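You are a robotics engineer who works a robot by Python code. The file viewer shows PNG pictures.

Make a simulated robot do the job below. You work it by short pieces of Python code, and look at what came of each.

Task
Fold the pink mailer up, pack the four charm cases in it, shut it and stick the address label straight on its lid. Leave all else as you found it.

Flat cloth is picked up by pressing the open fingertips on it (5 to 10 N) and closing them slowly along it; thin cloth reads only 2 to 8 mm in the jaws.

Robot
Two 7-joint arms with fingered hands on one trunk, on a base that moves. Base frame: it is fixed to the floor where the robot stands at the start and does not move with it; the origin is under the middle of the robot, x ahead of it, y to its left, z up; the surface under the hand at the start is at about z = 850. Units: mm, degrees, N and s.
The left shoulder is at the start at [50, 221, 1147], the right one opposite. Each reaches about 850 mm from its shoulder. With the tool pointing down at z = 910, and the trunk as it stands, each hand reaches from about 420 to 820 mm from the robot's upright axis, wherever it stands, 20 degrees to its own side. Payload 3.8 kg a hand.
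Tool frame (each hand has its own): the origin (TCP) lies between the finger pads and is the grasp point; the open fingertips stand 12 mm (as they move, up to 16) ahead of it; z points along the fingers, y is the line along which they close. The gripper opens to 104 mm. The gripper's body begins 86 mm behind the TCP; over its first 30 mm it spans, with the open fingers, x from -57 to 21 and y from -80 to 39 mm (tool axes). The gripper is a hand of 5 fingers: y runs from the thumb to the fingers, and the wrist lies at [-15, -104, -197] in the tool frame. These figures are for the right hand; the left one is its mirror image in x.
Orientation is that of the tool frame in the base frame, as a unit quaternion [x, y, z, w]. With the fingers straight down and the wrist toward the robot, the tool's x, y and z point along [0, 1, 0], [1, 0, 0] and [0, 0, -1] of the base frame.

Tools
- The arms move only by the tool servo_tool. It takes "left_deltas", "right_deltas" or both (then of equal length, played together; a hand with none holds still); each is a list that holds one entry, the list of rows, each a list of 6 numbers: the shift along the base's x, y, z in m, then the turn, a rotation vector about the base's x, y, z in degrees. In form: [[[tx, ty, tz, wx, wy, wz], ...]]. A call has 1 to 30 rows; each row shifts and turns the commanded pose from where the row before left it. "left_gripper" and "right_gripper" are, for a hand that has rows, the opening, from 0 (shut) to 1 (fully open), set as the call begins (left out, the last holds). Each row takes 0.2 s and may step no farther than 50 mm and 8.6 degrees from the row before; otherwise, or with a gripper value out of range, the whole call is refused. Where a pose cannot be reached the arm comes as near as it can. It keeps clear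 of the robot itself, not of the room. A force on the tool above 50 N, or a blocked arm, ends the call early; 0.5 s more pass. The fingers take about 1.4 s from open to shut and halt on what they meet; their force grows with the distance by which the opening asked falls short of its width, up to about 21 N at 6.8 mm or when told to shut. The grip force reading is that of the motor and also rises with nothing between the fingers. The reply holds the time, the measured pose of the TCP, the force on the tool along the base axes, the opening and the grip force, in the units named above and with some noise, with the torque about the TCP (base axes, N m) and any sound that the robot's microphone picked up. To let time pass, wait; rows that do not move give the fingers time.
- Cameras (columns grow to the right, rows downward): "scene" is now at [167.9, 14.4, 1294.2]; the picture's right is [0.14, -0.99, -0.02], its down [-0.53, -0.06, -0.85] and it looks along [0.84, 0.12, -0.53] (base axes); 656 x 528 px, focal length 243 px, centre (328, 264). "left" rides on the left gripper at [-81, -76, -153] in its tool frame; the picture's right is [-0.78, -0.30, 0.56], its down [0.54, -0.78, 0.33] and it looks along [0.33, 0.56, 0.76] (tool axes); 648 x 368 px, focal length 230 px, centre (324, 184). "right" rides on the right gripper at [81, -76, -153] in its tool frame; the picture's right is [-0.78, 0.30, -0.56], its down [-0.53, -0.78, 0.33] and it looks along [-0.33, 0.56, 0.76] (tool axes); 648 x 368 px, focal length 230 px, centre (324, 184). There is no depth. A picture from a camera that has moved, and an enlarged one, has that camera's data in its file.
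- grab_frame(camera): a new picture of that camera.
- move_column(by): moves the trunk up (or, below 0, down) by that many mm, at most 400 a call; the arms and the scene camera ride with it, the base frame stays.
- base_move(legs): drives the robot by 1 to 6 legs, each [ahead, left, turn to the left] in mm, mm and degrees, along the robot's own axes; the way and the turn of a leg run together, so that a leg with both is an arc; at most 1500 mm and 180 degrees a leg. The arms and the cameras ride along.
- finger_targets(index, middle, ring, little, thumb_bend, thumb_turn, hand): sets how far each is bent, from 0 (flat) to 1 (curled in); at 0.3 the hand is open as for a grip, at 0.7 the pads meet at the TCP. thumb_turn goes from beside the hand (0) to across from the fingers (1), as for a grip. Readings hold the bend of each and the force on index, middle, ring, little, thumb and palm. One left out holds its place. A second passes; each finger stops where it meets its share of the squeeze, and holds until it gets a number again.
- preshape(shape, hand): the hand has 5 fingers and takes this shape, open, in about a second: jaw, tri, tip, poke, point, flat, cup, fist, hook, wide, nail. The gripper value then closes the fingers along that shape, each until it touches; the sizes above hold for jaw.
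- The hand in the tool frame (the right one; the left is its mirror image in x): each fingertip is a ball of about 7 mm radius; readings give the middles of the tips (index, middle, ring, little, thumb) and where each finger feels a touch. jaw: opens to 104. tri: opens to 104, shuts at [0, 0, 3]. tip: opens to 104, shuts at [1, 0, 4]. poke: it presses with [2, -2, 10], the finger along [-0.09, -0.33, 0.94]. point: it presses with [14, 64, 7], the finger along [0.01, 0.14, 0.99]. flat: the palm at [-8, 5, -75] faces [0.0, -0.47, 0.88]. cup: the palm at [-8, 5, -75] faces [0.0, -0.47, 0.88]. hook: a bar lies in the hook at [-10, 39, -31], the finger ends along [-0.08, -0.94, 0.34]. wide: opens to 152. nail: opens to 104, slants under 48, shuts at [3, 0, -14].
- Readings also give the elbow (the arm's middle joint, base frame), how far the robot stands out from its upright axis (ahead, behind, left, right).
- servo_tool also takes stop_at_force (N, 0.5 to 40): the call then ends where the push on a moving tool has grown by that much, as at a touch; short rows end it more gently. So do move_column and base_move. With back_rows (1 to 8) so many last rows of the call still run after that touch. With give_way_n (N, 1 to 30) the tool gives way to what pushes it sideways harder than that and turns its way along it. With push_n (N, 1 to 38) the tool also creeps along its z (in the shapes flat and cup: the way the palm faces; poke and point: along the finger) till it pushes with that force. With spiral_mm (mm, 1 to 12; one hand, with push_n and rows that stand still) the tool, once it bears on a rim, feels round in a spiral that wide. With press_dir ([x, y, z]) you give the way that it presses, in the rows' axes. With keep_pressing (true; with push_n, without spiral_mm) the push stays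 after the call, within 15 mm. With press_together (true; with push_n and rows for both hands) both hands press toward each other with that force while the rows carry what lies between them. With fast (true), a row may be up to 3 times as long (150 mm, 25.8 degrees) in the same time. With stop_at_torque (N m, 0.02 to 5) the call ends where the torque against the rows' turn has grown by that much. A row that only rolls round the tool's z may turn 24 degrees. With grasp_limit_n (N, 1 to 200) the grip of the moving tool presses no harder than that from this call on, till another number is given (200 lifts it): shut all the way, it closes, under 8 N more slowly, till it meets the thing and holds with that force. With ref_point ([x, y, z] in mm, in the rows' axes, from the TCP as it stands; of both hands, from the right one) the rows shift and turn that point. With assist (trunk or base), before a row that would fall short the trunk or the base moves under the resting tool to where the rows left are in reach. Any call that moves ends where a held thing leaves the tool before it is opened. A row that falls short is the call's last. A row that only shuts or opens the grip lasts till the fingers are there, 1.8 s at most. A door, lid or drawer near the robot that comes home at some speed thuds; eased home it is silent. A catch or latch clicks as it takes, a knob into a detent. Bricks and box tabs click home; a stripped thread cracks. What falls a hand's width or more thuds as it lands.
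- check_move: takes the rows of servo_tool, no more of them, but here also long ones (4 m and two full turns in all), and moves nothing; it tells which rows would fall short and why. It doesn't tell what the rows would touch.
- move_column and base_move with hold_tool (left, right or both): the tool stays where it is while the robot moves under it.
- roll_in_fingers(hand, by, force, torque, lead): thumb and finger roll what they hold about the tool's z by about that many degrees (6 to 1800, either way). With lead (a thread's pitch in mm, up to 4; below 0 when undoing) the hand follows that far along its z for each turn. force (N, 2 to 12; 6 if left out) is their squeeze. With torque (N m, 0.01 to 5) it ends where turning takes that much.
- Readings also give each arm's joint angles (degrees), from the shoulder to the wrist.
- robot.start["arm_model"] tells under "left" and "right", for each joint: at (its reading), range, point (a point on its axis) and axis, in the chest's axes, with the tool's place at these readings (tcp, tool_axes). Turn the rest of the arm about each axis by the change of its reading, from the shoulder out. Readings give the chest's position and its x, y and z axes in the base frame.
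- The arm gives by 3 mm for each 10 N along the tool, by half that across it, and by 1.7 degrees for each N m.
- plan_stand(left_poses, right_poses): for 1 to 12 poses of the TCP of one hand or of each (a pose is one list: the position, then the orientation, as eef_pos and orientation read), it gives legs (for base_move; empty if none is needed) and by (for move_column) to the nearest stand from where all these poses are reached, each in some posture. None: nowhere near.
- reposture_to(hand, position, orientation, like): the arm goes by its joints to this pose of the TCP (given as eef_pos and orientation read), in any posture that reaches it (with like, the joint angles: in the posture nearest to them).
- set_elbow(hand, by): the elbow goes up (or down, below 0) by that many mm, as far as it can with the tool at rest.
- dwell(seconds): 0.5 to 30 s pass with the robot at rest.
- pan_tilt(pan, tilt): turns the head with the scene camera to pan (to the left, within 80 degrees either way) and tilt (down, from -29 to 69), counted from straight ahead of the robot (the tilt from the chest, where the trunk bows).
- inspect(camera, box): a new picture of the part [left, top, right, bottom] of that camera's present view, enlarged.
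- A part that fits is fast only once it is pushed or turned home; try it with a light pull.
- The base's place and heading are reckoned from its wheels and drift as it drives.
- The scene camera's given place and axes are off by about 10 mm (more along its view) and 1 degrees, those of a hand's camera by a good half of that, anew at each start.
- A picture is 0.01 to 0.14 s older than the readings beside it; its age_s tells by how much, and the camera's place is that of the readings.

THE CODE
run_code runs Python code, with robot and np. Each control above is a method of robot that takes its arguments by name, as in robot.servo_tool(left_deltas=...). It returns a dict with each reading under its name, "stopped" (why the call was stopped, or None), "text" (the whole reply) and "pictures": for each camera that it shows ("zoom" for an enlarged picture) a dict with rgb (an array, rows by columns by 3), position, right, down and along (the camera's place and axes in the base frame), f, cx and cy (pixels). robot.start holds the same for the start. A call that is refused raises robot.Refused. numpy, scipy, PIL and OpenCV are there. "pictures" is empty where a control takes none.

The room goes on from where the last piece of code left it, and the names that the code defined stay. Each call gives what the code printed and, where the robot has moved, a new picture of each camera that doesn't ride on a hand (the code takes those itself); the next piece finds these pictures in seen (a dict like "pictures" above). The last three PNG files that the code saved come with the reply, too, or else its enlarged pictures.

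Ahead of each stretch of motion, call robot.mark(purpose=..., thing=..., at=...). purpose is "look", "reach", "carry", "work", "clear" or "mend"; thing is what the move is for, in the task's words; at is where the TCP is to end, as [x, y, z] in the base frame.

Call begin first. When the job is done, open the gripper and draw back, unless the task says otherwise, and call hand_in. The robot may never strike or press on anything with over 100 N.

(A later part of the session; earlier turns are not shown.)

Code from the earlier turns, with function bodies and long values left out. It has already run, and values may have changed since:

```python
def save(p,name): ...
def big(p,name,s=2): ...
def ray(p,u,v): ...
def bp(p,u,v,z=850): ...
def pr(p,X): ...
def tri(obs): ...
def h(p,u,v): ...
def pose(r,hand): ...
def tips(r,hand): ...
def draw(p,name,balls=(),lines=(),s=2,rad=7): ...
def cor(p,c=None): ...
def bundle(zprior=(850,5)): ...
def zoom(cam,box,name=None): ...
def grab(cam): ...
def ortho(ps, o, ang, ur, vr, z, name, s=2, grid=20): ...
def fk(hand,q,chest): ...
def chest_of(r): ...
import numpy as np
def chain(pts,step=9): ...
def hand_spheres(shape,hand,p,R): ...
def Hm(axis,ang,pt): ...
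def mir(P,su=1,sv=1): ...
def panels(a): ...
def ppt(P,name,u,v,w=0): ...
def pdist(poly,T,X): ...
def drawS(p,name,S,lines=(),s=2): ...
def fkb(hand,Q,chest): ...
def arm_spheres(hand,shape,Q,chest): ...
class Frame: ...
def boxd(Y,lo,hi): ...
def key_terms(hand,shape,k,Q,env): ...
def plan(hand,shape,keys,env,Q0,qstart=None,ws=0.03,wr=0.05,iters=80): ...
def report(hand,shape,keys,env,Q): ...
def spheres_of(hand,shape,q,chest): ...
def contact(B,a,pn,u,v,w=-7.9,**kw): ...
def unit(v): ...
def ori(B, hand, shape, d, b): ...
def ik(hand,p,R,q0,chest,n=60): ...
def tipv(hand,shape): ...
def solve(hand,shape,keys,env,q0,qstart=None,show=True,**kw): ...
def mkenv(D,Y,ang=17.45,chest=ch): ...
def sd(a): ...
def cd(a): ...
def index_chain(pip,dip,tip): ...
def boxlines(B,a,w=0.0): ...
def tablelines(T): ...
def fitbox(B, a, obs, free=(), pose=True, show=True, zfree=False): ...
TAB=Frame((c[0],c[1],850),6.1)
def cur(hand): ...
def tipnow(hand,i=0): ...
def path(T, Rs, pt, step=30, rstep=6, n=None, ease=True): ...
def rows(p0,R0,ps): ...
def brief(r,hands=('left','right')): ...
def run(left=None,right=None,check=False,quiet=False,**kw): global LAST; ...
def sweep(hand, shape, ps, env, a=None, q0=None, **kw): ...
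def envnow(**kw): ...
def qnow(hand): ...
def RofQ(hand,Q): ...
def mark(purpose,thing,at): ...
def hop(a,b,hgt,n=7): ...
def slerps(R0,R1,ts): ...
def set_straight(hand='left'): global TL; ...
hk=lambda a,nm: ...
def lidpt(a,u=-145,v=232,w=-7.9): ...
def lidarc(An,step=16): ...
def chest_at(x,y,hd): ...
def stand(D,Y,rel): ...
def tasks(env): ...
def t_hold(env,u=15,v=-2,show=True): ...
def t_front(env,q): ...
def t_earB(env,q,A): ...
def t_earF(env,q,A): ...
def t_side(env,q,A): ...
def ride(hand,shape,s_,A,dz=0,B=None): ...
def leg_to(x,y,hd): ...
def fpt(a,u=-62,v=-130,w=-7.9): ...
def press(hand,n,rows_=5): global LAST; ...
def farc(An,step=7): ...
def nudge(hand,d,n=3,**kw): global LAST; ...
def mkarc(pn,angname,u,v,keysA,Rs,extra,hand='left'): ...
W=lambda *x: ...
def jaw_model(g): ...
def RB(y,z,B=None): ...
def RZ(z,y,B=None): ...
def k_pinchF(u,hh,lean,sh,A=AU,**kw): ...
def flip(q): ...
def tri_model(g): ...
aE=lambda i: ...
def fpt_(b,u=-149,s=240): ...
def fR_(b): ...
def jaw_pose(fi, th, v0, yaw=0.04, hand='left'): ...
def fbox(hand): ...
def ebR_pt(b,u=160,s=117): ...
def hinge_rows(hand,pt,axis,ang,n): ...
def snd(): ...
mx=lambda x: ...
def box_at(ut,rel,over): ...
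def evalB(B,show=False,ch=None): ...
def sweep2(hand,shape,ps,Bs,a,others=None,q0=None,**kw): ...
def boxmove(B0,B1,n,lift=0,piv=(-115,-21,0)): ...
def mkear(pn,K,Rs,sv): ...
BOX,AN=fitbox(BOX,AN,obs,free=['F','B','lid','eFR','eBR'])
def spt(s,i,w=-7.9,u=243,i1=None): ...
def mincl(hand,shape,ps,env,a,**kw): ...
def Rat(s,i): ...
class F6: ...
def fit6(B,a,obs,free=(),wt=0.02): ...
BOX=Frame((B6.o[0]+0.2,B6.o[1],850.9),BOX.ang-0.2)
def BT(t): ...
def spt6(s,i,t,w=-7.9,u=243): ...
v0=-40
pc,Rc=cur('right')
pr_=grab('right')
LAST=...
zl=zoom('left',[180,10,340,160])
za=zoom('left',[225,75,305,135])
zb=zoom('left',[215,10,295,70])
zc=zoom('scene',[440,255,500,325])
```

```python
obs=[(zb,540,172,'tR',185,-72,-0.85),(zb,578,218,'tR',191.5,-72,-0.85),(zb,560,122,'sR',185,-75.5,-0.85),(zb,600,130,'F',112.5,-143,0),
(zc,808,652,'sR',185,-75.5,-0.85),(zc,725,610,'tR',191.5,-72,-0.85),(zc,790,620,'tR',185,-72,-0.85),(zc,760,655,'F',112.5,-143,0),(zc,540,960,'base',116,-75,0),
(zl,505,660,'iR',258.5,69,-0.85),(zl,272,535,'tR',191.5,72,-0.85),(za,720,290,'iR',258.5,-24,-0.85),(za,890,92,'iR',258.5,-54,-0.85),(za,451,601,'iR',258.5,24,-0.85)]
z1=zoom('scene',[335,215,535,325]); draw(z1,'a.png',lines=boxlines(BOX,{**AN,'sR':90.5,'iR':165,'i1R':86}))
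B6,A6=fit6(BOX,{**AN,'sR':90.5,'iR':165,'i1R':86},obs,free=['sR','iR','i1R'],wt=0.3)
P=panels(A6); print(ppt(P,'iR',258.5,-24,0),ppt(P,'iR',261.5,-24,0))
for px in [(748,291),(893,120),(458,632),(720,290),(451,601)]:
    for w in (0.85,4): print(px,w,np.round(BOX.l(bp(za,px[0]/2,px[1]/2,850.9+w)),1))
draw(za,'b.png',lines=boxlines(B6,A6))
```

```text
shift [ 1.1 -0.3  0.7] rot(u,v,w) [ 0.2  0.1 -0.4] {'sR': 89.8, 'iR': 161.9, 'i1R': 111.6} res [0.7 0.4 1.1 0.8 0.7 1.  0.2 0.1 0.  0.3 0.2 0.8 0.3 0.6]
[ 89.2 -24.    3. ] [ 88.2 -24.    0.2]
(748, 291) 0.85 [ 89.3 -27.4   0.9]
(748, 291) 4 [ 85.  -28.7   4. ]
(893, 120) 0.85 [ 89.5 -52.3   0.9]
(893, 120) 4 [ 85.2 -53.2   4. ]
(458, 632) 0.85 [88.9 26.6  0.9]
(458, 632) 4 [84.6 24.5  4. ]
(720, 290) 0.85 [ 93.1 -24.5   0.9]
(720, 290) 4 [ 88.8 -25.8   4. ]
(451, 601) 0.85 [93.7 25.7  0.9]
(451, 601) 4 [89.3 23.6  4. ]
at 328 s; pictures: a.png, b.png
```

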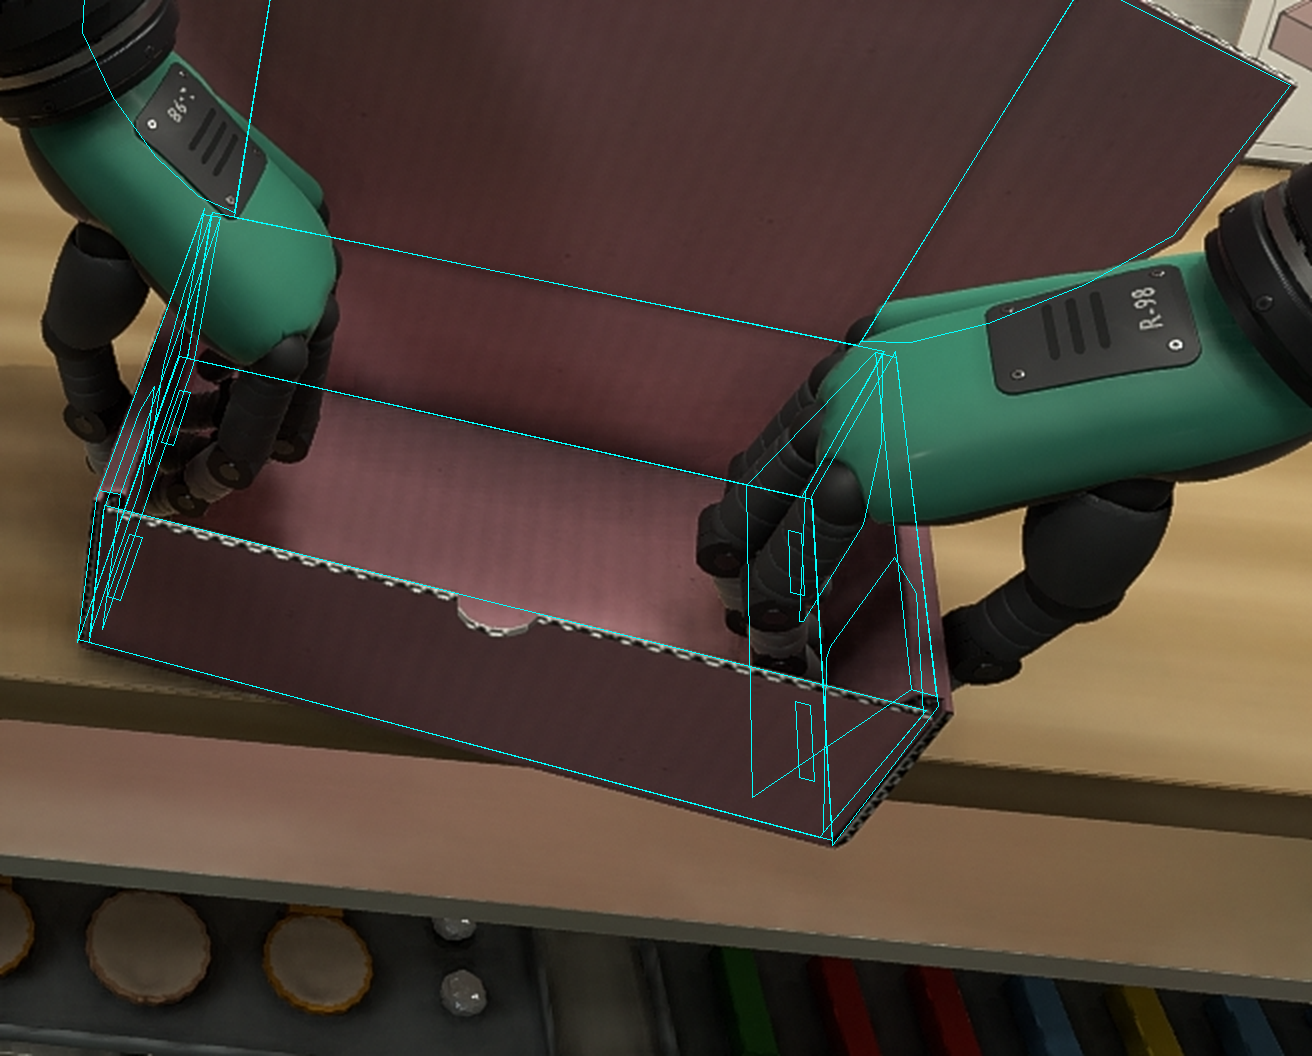

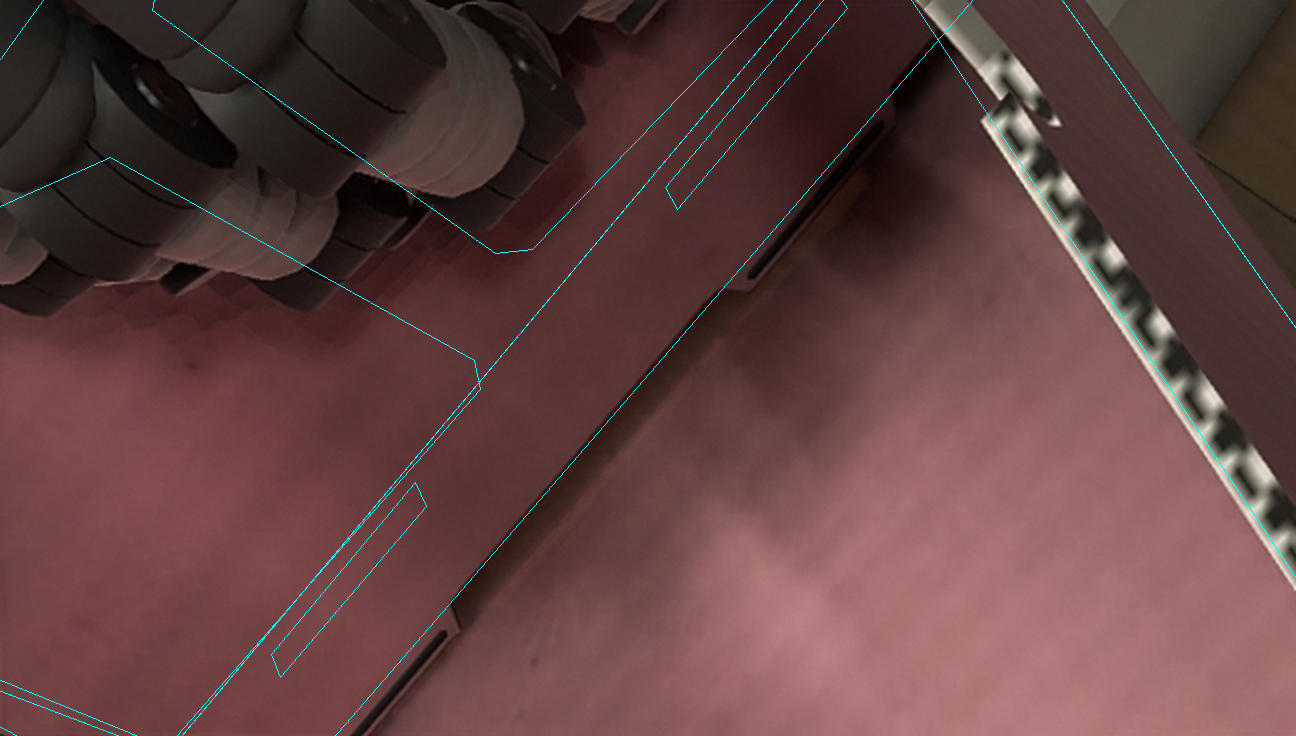

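```python
pv=BOX.l(tipnow('right',4))+[-7,0,0]
ps=hinge_rows('right',pv,(0,1,0),14,7)
ps=[(p+np.array([0,0,1.5*(k+1)/7]),R) for k,(p,R) in enumerate(ps)]
run(right=ps,check=True)
mark('work','right side wall of the pink mailer',ps[-1][0])
run(right=ps+[ps[-1]]*2,right_gripper=0.0)
print(fbox('right'),fbox('left'), np.round(BOX.l(tips(LAST,'right')),1),BOX.l(cur('right')[0]))
zl=zoom('left',[180,10,340,160]); draw(zl,'b.png'); zc=zoom('scene',[440,255,500,325]); big(zc,'c.png')
```

```text
rows 7 max step {'right': (np.float64(0.4), np.float64(2.0))}
['every row is in reach']
t 330.0 stopped None [('left_touch', [[-8.4, 7.1, 3.8], [10.0, 4.4, 1.3], [27.3, 2.8, -0.7], None, [0.8, -3.0, 1.0]]), ('right_touch', [[4.4, 7.4, 2.3], [-11.0, 6.8, 1.3], [-27.6, 7.4, -0.7], [-43.4, 9.0, -12.2], [0.0, -2.9, 1.7]])]
  left tip(box) [-103.2  -29.9   30.7] F [1.3, -1.3, 11.1] ff [12.1, 4.1, 1.9, 0.0, 16.9, 0.0] w 10.6 q [91, 8, -87, 56, -71, 75, 110]
  right tip(box) [104.8 -44.9  40.5] F [-0.1, -1.6, -0.3] ff [7.3, 3.9, 0.9, 1.9, 14.1, 0.0] w 15.3 q [21, 57, -6, 107, 94, -79, -53]
  extra: ['left_mean force: [0.06, -0.79, 11.94]', 'left_still pressing with: 12', 'left_touch: [[-8.4, 7.1, 3.8], [10.0, 4.4, 1.3], [27.3, 2.8, -0.7], -, [0.8, -3.0, 1.0]]', 'right_mean force: [-0.78, -0.33, -0.29]', 'right_touch: [[4.4, 7.4, 2.3], [-11.0, 6.8, 1.3], [-27.6, 7.4, -0.7], [-43.4, 9.0, -12.2], [0.0, -2.9, 1.7]]', "right joints allow a turn about the tool's z of: [190.0, -140.0]"]
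[ 0.4 -0.7 -0.3] [ 0.8  0.1 11.9] [[104.8 -44.9  40.5]
 [102.9 -28.   41.2]
 [102.5 -12.7  43.2]
 [103.    2.8  56.2]
 [123.8 -39.1  39.5]] [115.5 -39.7  41.3]
at 330 s; pictures: scene, b.png, c.png
```

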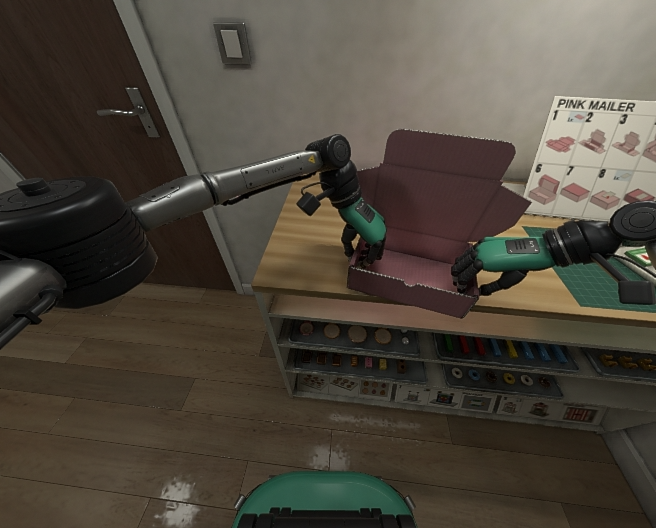

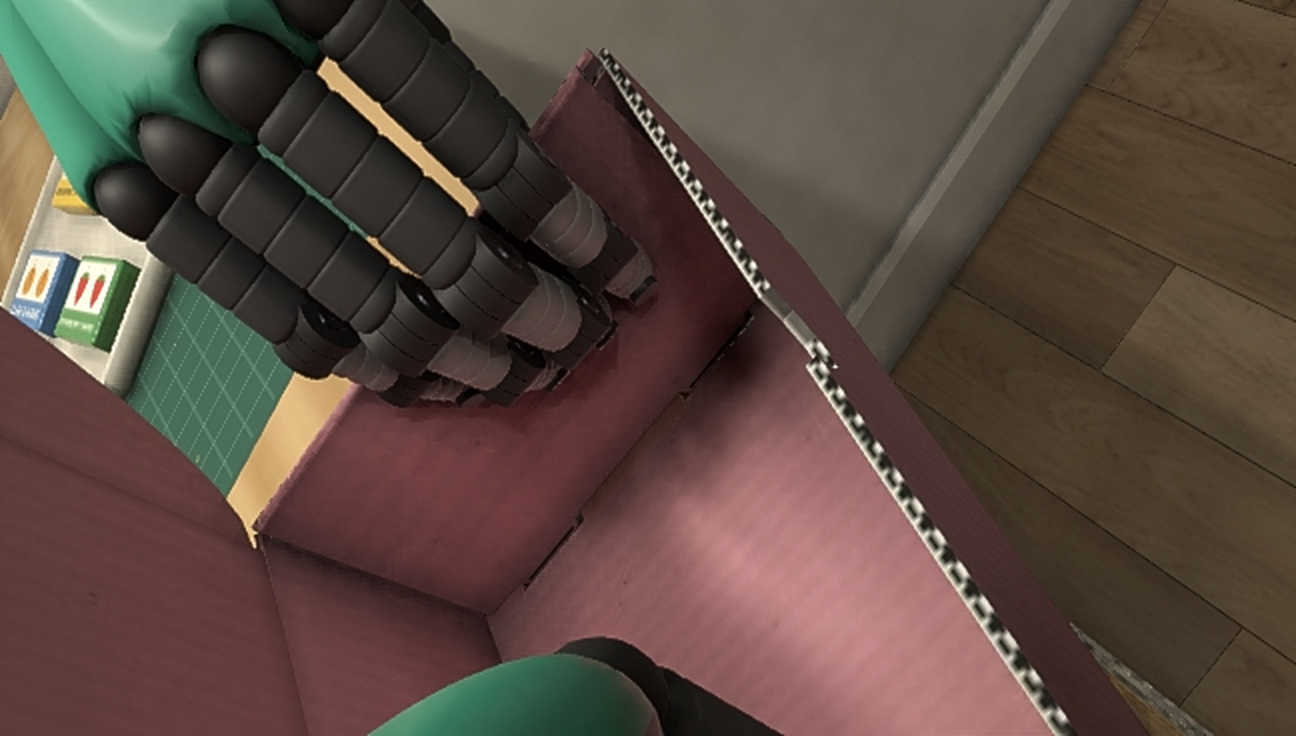

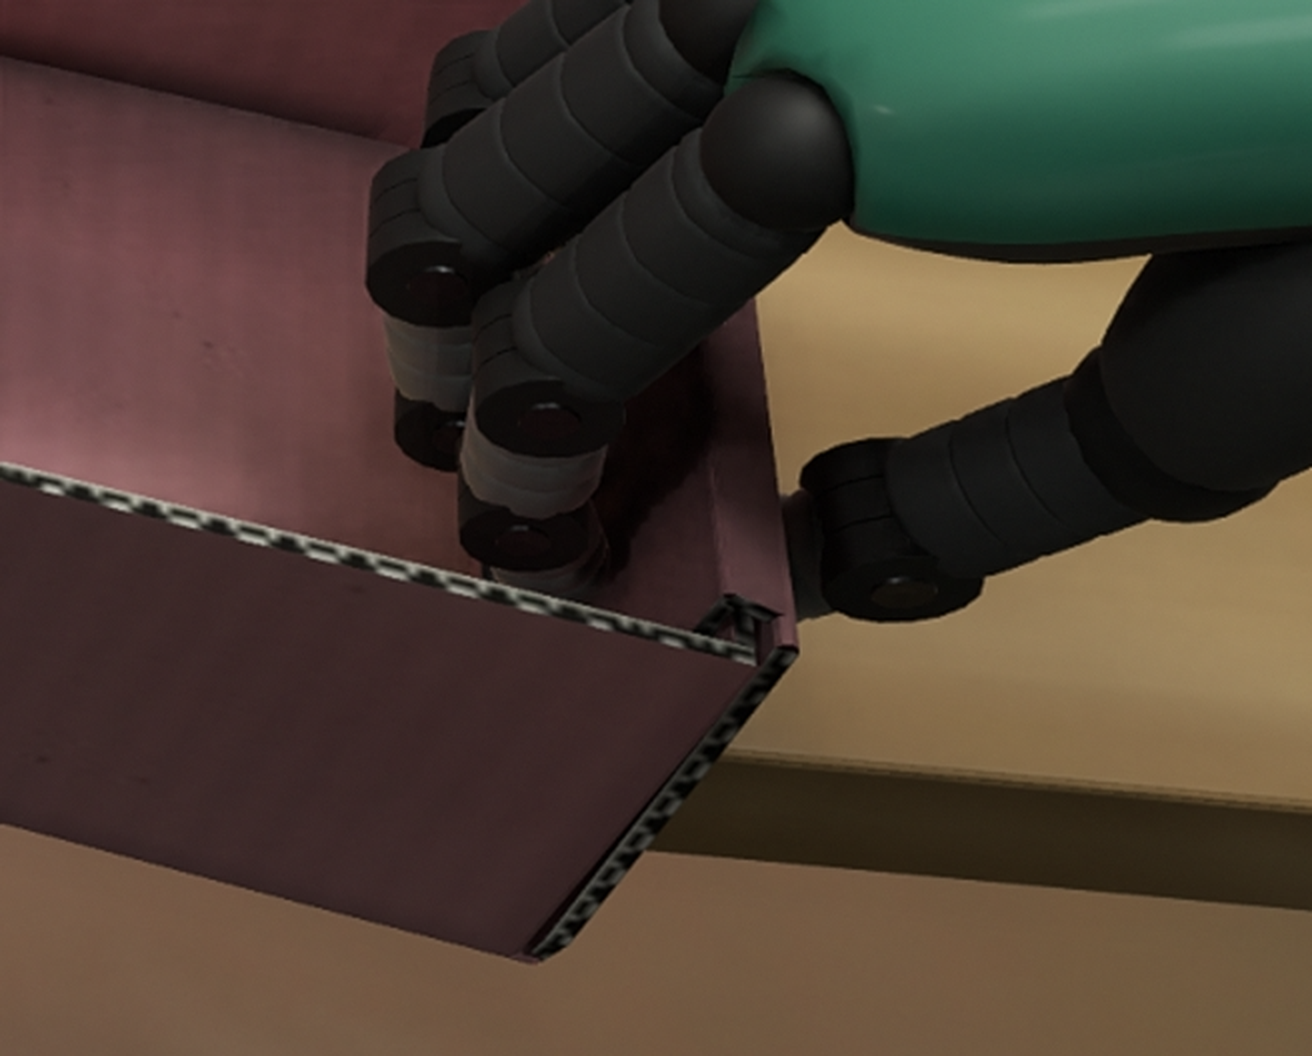

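```python
AN.update(sR=90.5,iR=180,i1R=80,eBR=90,eFR=90)
mark('look','charm cases and the floor on the way',cur('right')[0])
LAST=robot.pan_tilt(pan=-35,tilt=42); brief(LAST)
ps_=grab('scene'); 
G=[]
for u in range(400,1301,100): G.append(TAB.w([(u,-700,-850),(u,0,-850)]))
for v in range(-700,1,100): G.append(TAB.w([(400,v,-850),(1300,v,-850)]))
draw(ps_,'a.png',lines=G+boxlines(Frame((*TAB.w((520,160,0))[:2],850.9),TAB.ang),AN))
print(TAB.o,TAB.ang,LAST['robot x, y, heading'],TAB.l([*LAST['robot x, y, heading'][:2],0]))
print({k:LAST[k] for k in LAST if 'stand' in k or 'chest' in k or 'out' in k})
```

```text
t 331.4 stopped None [('left_touch', [[-7.7, 7.3, 3.7], [9.8, 5.3, 1.9], [27.1, 3.1, -0.8], None, [-0.2, -4.0, 1.0]]), ('right_touch', [[4.8, 7.4, 2.1], [-10.6, 6.5, 1.3], [-27.0, 6.6, -0.8], [-42.6, 9.0, -13.2], [0.2, -3.7, 1.2]])]
  left tip(box) [-103.3  -29.8   30.6] F [0.9, -1.4, 11.7] ff [11.8, 3.8, 2.4, 0.0, 16.8, 0.0] w 10.5 q [91, 8, -87, 56, -71, 75, 110]
  right tip(box) [104.7 -45.   40.6] F [-0.6, 0.0, 0.5] ff [7.2, 3.9, 1.9, 2.7, 15.7, 0.0] w 14.5 q [21, 57, -6, 107, 94, -79, -53]
  extra: ['left_still pressing with: 12', 'left_touch: [[-7.7, 7.3, 3.7], [9.8, 5.3, 1.9], [27.1, 3.1, -0.8], -, [-0.2, -4.0, 1.0]]', 'right_touch: [[4.8, 7.4, 2.1], [-10.6, 6.5, 1.3], [-27.0, 6.6, -0.8], [-42.6, 9.0, -13.2], [0.2, -3.7, 1.2]]']
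[310.2 716.4 850. ] 6.1 [-144.9, 452.8, 12.3] [ 213.8 -480.5 -850. ]
{'stands out': [638.0, 360.0, 300.0, 539.0], 'chest position': [-136.0, 453.3, 1152.5], 'chest axes': [[0.9672, 0.2118, -0.14], [-0.2139, 0.9769, 0.0002], [0.1368, 0.0297, 0.9902]]}
at 331 s; pictures: scene, a.png
```

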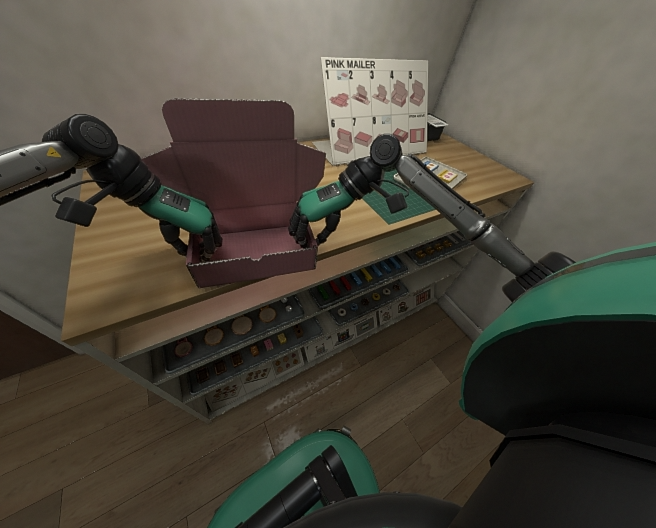

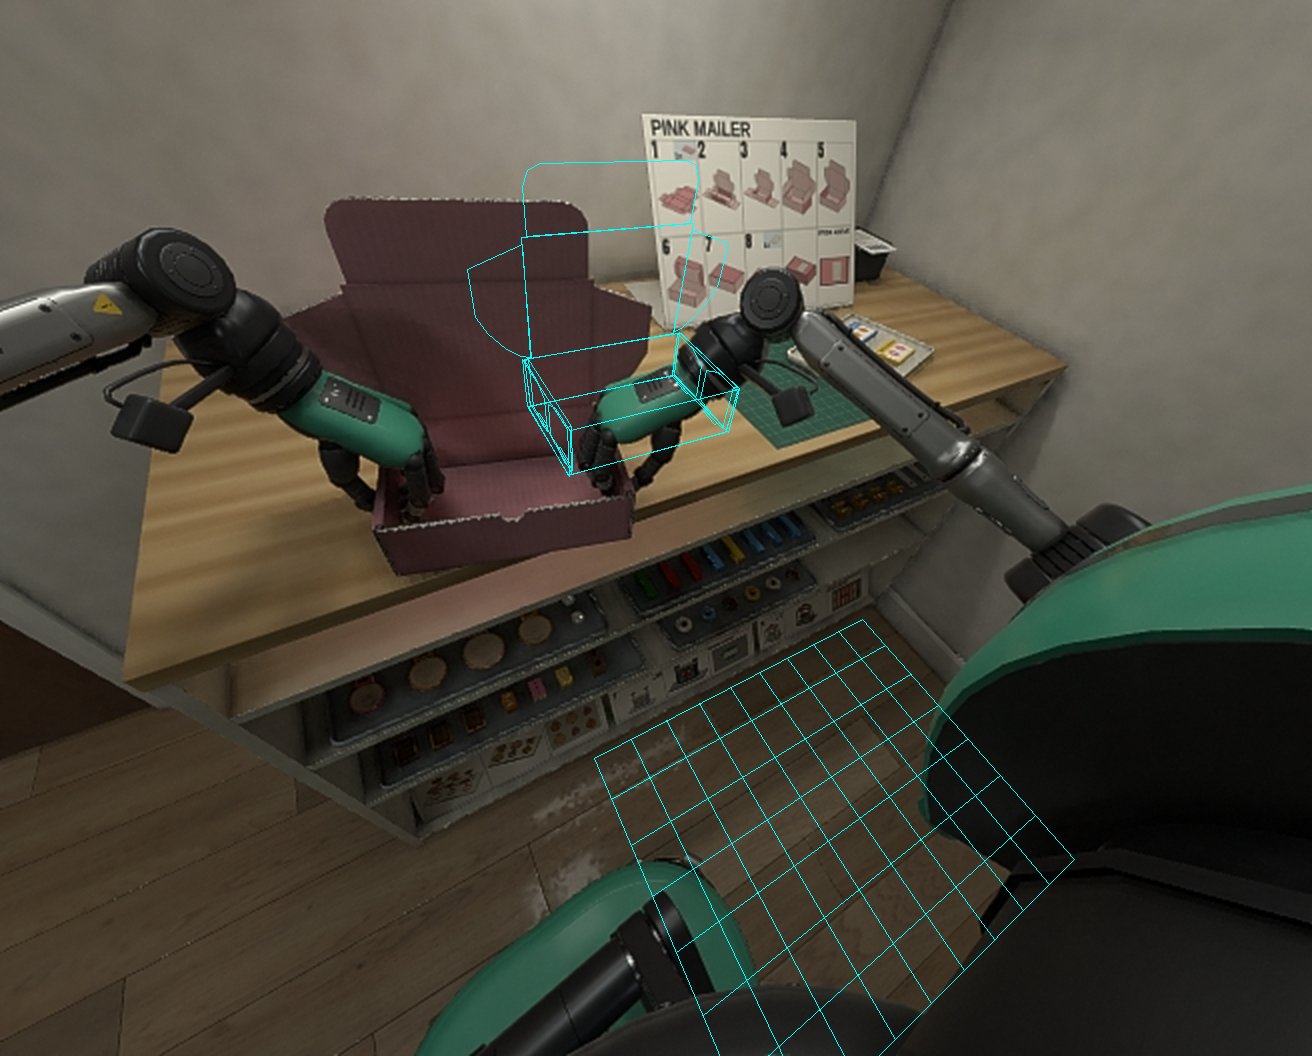

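```python
o2=TAB.w((520,155,0)); BOX2=Frame((o2[0],o2[1],850.9),TAB.ang)
Bs=boxmove(BOX,BOX2,16,lift=12,piv=(0,0,0))
def carry(hand,B0,Bs,dz=0):
    p,R=cur(hand); pl=B0.l(p); Rl=B0.R.T@R
    return [(B.w(pl)+[0,0,dz],B.R@Rl) for B in Bs]
pL=carry('left',BOX,Bs); pR=carry('right',BOX,Bs)
qL=sweep2('left','j5',pL,Bs,AN,ignore=('sL','iL','tL','eFL','eBL')); qR=sweep2('right','j5',pR,Bs,AN,ignore=('sR','iR','tR','eFR','eBR'))
run(left=pL,right=pR,check=True)
def tstand(u,v,dh=0): p=TAB.w((u,v,0)); return (p[0],p[1],TAB.ang+dh)
for S in [tstand(640,-370),tstand(620,-400),tstand(620,-380,-8)]:
    ch=chest_at(*S)
    ql,el=ik('left',*pL[-1],qL[-1],ch); qr,er=ik('right',*pR[-1],qR[-1],ch)
    print(np.round(S,1),np.round(ql),round(el,1),np.round(qr),round(er,1))
    env=dict(chest=ch,box=BOX2,table=TAB,other=spheres_of('right','j5',qr,ch))
    for d,b in [((0.35,0.35,-0.87),(1,0.3,0)),((0.3,0.3,-0.9),(0.5,1,0))]:
        k=contact(BOX2,AN,'tR',190.5,35,name='press',R=ori(BOX2,'left','point',d,b),wR=0.03,also=('iR','sR','eBR'))
        Q=solve('left','point',[k],env,ql)
```

```text
left 16 [('-ikerr', (-148.9, 15)), ('table', (10.5, 15)), ('base', (21.5, 6)), ('F', (30.1, 7)), ('fL', (32.6, 6))] [89, -19, -79, 17, -84, 65, 117]
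right 16 [('-ikerr', (-5.1, 15)), ('F', (17.3, 15)), ('base', (29.4, 0)), ('table', (30.4, 15)), ('fR', (53.5, 0))] [84, 41, -32, 11, 80, -105, -114]
rows 16 max step {'left': (np.float64(19.9), np.float64(1.2)), 'right': (np.float64(22.5), np.float64(1.2))}
['left hand would fall short: row 8, 9, 10, 11, 12, 13, 14, 15 (row 8: joint 2 at its end (1 is at the shoulder); short by 10.0 mm and 1.0 degrees; no clear posture reaches the last pose from here; it does with the base 71.0 mm ahead and -71.0 to the left and the trunk moved by -150.0; with assist the robot looks for a place from which the rows are in reach)', 'right hand would fall short: row 15 (row 15: the arm is stretched; short by 4.0 mm and 0.0 degrees; the last pose is in reach with the trunk moved by -50.0 mm; with assist the robot looks for a place from which the rows are in reach)']
[10.3 40.7  6.1] [ 65.  54. -54.  91. -84.  85. 114.] 0.0 [ 59.  30. -51.  96.  84. -73. -41.] 0.0
left point cost 260.6
press    [37, 39, -34, 95, -75, 43, 127] tip [111, 35, 78] z [0.59, 0.19, -0.79] y [0.68, 0.4, 0.61] sL:6 tL:6 lid:6
left point cost 259.3
press    [27, -2, 7, 94, -115, 81, 123] tip [111, 35, 78] z [0.58, 0.19, -0.79] y [0.69, 0.4, 0.61] lid:5 sL:5 tL:5
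[-21.7  57.4   6.1] [ 70.  47. -58.  83. -85.  85. 113.] 0.0 [ 61.  29. -50.  88.  86. -74. -47.] 0.0
left point cost 260.1
press    [38, 27, -27, 87, -86, 51, 128] tip [111, 35, 78] z [0.59, 0.19, -0.79] y [0.68, 0.41, 0.61] sL:6 tL:6 lid:6
left point cost 317.0
press    [42, -14, 20, 76, -130, 99, 156] tip [111, 35, 78] z [0.73, -0.34, -0.59] y [0.58, 0.77, 0.27] lid:1 B:2 tL:8
[-1.8 59.6 -1.9] [ 59.  64. -49.  97. -82.  81. 117.] 0.0 [ 66.  21. -57.  85.  87. -73. -48.] 0.0
left point cost 247.2
press    [24, 37, -17, 99, -83, 47, 129] tip [111, 35, 78] z [0.6, 0.2, -0.78] y [0.68, 0.39, 0.62] sL:5 tL:5 lid:5
left point cost 264.4
press    [27, -11, 22, 100, -126, 90, 119] tip [111, 35, 78] z [0.58, 0.19, -0.79] y [0.69, 0.4, 0.6] lid:5 sL:5 tL:5
at 331 s; pictures: scene
```

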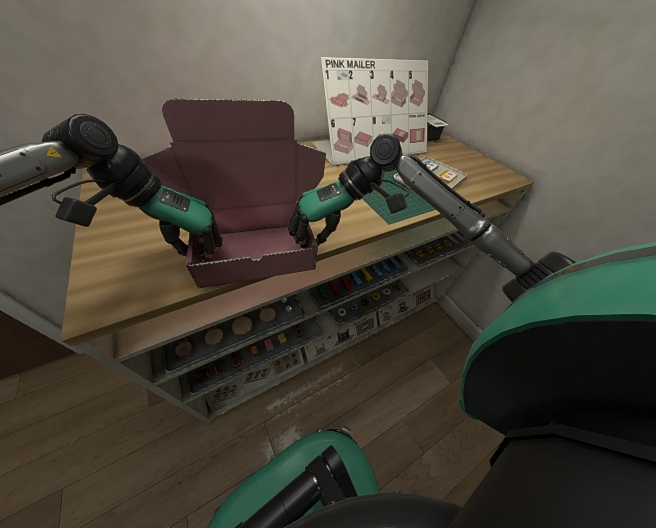

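```python
pv=BOX.l(tipnow('right',4))+[-7,0,0]
ps=hinge_rows('right',pv,(0,1,0),-20,8)
ps=[(p+np.array([0,0,-4*min(1,(k+1)/3)]),R) for k,(p,R) in enumerate(ps)]
run(right=ps,check=True)
sweep('right','j5',ps[-1:],envnow(),a=AN)
mark('work','right side wall of the pink mailer',ps[-1][0])
run(right=ps+[ps[-1]]*2,right_gripper=0.0)
print(LAST.get('heard'),fbox('right'),fbox('left'), np.round(BOX.l(tips(LAST,'right')),1),BOX.l(cur('right')[0]))
zl=zoom('left',[180,10,340,160]); draw(zl,'b.png'); za=zoom('left',[225,70,305,130]); big(za,'a.png')
```

```text
rows 8 max step {'right': (np.float64(1.4), np.float64(2.5))}
['every row is in reach']
right sweep 1 [('iR', (-5.2, 0)), ('eFR', (-2.0, 0)), ('-ikerr', (-0.0, 0)), ('sR', (1.2, 0)), ('tR', (5.1, 0)), ('eBR', (5.5, 0))] q end [38, 55, -23, 108, 78, -90, -41]
t 333.6 stopped None [('left_touch', [[-8.2, 7.4, 4.1], [9.6, 4.6, 1.8], [26.7, 2.8, -1.1], None, [-0.2, -3.8, 0.5]]), ('right_touch', [[5.6, 5.5, 4.1], [-10.9, 5.7, 3.5], [-27.6, 5.0, -0.1], None, [-0.2, -5.6, 1.2]]), ('heard', 'click, click')]
  left tip(box) [-103.3  -30.    30.6] F [3.1, -1.5, 9.9] ff [12.0, 3.9, 2.5, 0.0, 16.5, 0.0] w 10.5 q [91, 8, -87, 56, -71, 74, 110]
  right tip(box) [104.2 -47.8  36.4] F [-0.5, 2.4, 6.8] ff [10.8, 5.5, 1.2, 0.1, 15.3, 0.1] w 9.7 q [38, 55, -22, 108, 79, -90, -41]
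  extra: ['left_mean force: [1.85, -2.67, 11.24]', 'left_still pressing with: 12', 'left_touch: [[-8.2, 7.4, 4.1], [9.6, 4.6, 1.8], [26.7, 2.8, -1.1], -, [-0.2, -3.8, 0.5]]', 'right_mean force: [-0.44, 1.74, 7.58]', 'right_touch: [[5.6, 5.5, 4.1], [-10.9, 5.7, 3.5], [-27.6, 5.0, -0.1], -, [-0.2, -5.6, 1.2]]', "right joints allow a turn about the tool's z of: [110.0, -150.0]", 'heard: click, click']
click, click [-1.7 -0.6  7.6] [ 2.5  2.1 11.2] [[104.2 -47.8  36.4]
 [104.5 -30.5  36.9]
 [104.1 -14.3  41.2]
 [ 99.7  -0.4  53.8]
 [123.1 -41.4  42.2]] [113.8 -41.1  41.5]
at 334 s; pictures: scene, b.png, a.png
```

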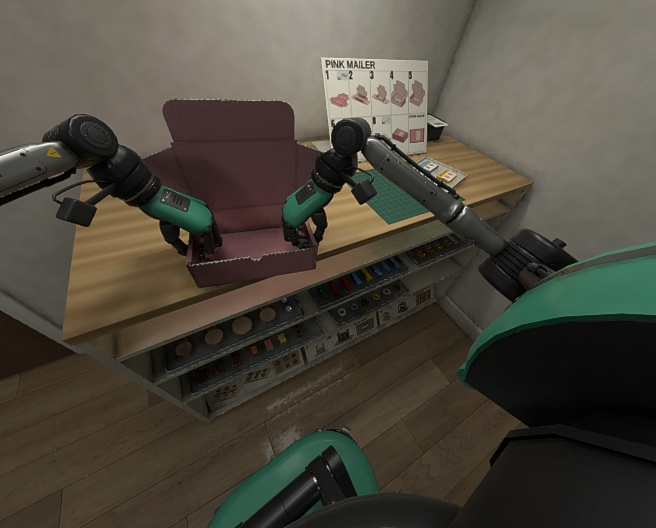

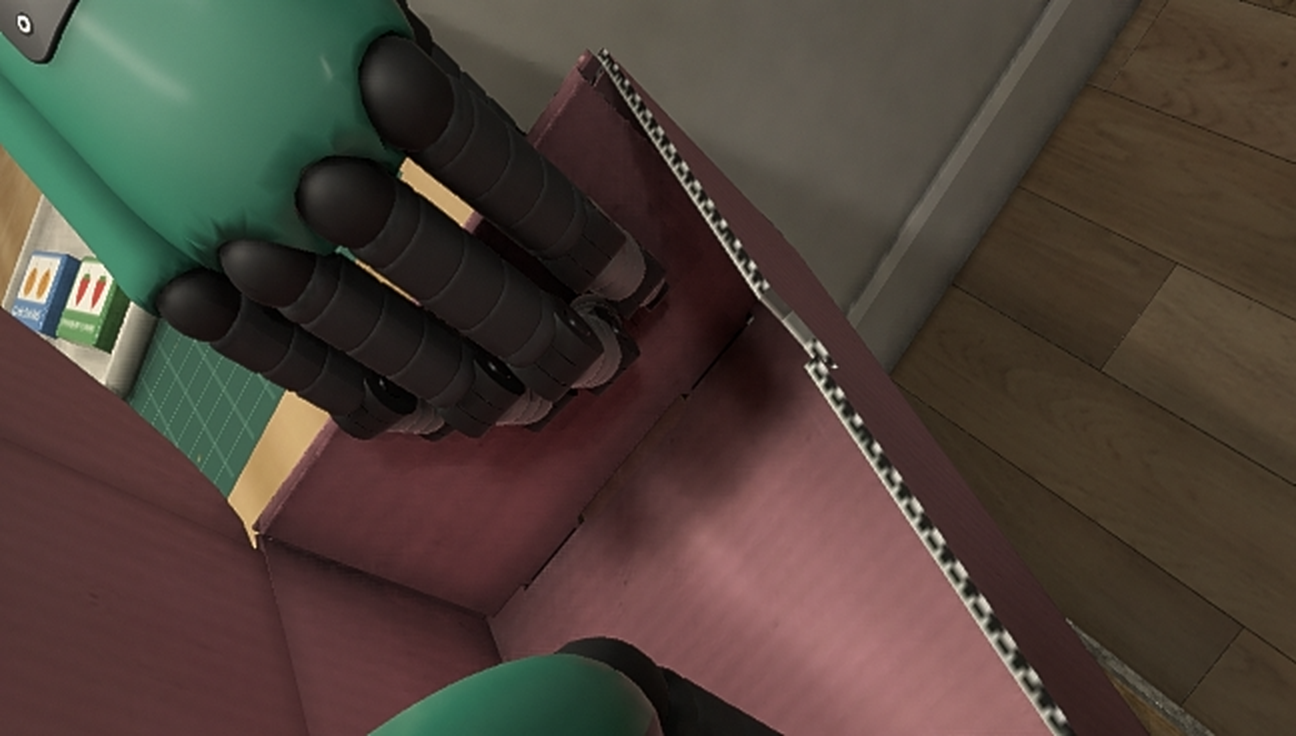

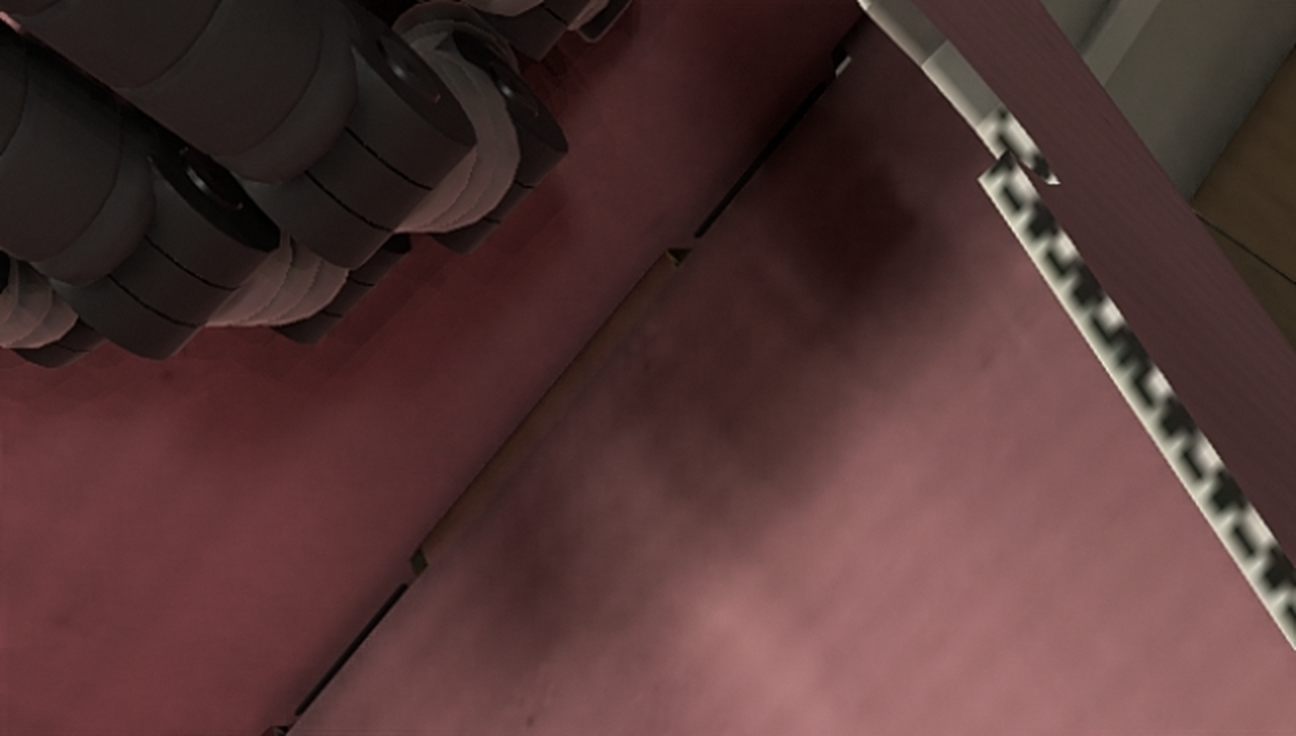

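```python
AN.update(i1R=88)
x0,y0,h0=LAST['robot x, y, heading']
print(TAB.l(BOX.o))
o1=TAB.w((300,105,0)); B1=Frame((o1[0],o1[1],850.9+10),h0)
n=11
Bs=boxmove(BOX,B1,n,lift=0,piv=(0,0,0))
ramp=lambda k:min(1,(k+1)/3)
Bs=[Frame((B.o[0],B.o[1],850.9+10*min(1,k/4)),B.ang) for k,B in enumerate(Bs)]
pL=[(p+[0,0,7*ramp(k)],R) for k,(p,R) in enumerate(carry('left',BOX,Bs))]
pR=[(p+[0,0,4.5*ramp(k)],R) for k,(p,R) in enumerate(carry('right',BOX,Bs))]
qL=sweep2('left','j5',pL,Bs,AN,ignore=('sL','iL','tL','eFL','eBL')); qR=sweep2('right','j5',pR,Bs,AN,ignore=('sR','iR','tR','eFR','eBR'))
run(left=pL,right=pR,check=True)
# base target so that the box ends at BOX2
rel=Frame((x0,y0,0),h0).l(B1.o); print('rel',rel)
tgt=BOX2.o-BOX2.R@np.array([rel[0],rel[1],0]); print(TAB.l(tgt),leg_to(tgt[0],tgt[1],TAB.ang))
```

```text
[329.   66.5   0.9]
left 11 [('-ikerr', (-0.0, 10)), ('base', (23.8, 0)), ('table', (26.4, 0)), ('fL', (33.3, 2)), ('F', (34.2, 0))] [85, 15, -75, 68, -87, 74, 132]
right 11 [('-ikerr', (-0.0, 10)), ('F', (18.3, 0)), ('base', (28.2, 0)), ('table', (30.6, 0)), ('fR', (54.9, 10))] [59, 44, -36, 84, 81, -98, -64]
rows 11 max step {'left': (np.float64(5.5), np.float64(2.6)), 'right': (np.float64(10.7), np.float64(2.6))}
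['every row is in reach']
rel [149.  572.8 860.9]
[ 371.  -417.8    0.9] [54.17605172609791, -160.51185474978527, -6.200000000000001]
at 334 s; pictures: scene
```

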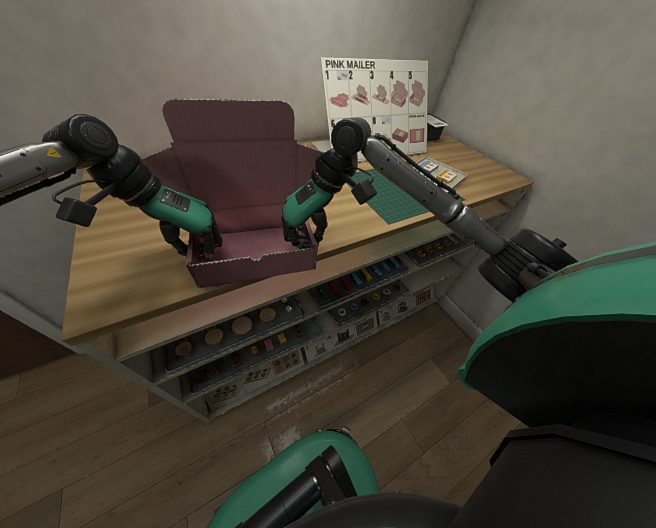

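```python
zt=zoom('scene',[392,135,482,205]); big(zt,'a.png')
zl=zoom('left',[140,35,200,100]); big(zl,'b.png')
```

```text
at 334 s; pictures: a.png, b.png
```

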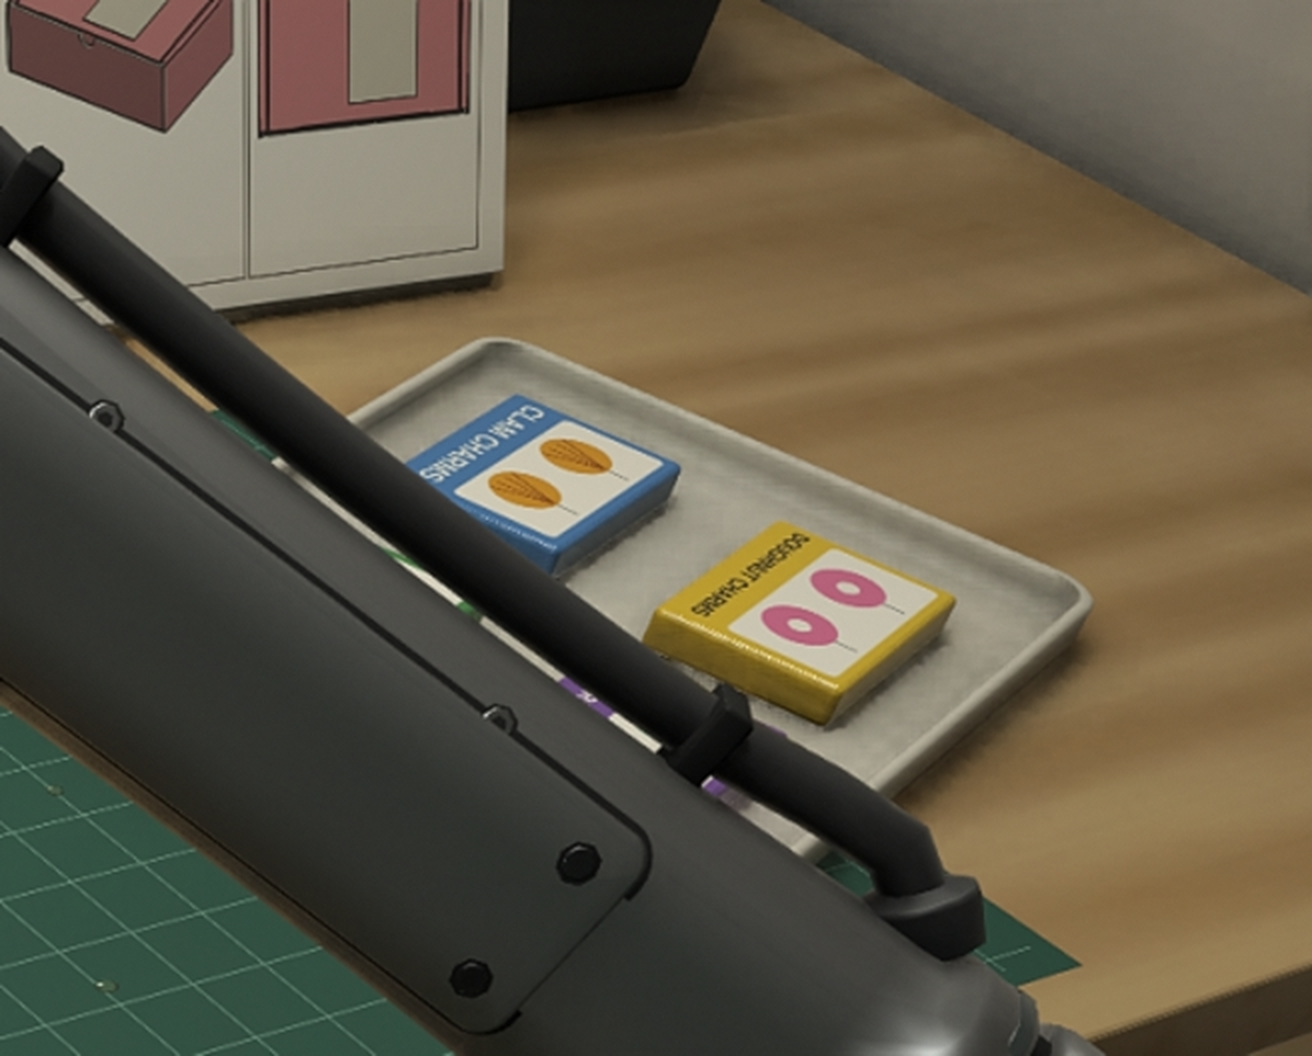

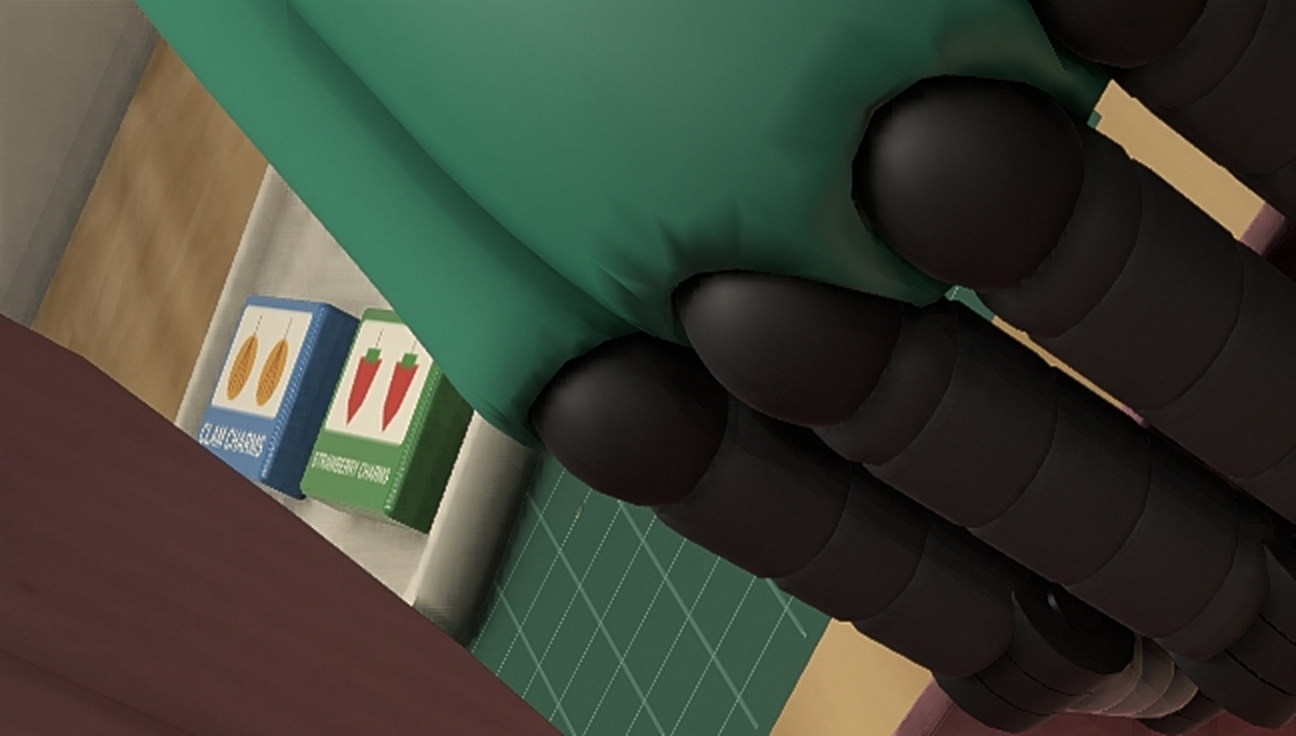

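```python
for nm,pts,z in [('yellow',[(780,521),(955,597),(833,697),(650,620)],868),('blue',[(518,396),(682,465),(553,555),(400,470)],868),('tray',[(497,335),(1097,592),(815,850),(270,460)],864),('ybottom',[(828,724),(943,632)],853),('mat',[(1080,965),(215,413)],852)]:
    X=np.array([TAB.l(bp(zt,a/2,b/2,z)) for a,b in pts]); print(nm,np.round(X[:,:2]).tolist(),np.round(np.linalg.norm(X-np.roll(X,-1,0),axis=1),1),np.round(X.mean(0)))
for z in (864,868,872):
    X=np.array([TAB.l(bp(zl,a/2,b/2,z)) for a,b in [(248,297),(327,304),(266,486)]]); print(z,np.round(X[:,:2]).tolist())
    X=np.array([TAB.l(bp(zl,a/2,b/2,z)) for a,b in [(368,309),(303,491),(388,514)]]); print(z,np.round(X[:,:2]).tolist())
```

```text
yellow [[1052.0, 183.0], [1067.0, 141.0], [999.0, 117.0], [982.0, 158.0]] [45.4 72.3 44.8 74.9] [1025.  150.   18.]
blue [[1033.0, 256.0], [1049.0, 213.0], [981.0, 190.0], [973.0, 235.0]] [45.1 72.1 46.  63.4] [1009.  223.   18.]
tray [[1061.0, 290.0], [1115.0, 135.0], [951.0, 75.0], [951.0, 255.0]] [164.7 175.  180.7 115.8] [1019.  189.   14.]
ybottom [[1017.0, 125.0], [1081.0, 147.0]] [68.1 68.1] [1049.  136.    3.]
mat [[996.0, 31.0], [975.0, 298.0]] [267.8 267.8] [985. 164.   2.]
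864 [[1051.0, 213.0], [984.0, 190.0], [964.0, 233.0]]
864 [[952.0, 179.0], [936.0, 222.0], [872.0, 201.0]]
868 [[1031.0, 208.0], [966.0, 186.0], [947.0, 228.0]]
868 [[934.0, 175.0], [918.0, 217.0], [856.0, 196.0]]
872 [[1012.0, 204.0], [947.0, 181.0], [929.0, 223.0]]
872 [[917.0, 171.0], [901.0, 213.0], [840.0, 192.0]]
at 334 s; pictures: none, as the robot has not moved
```

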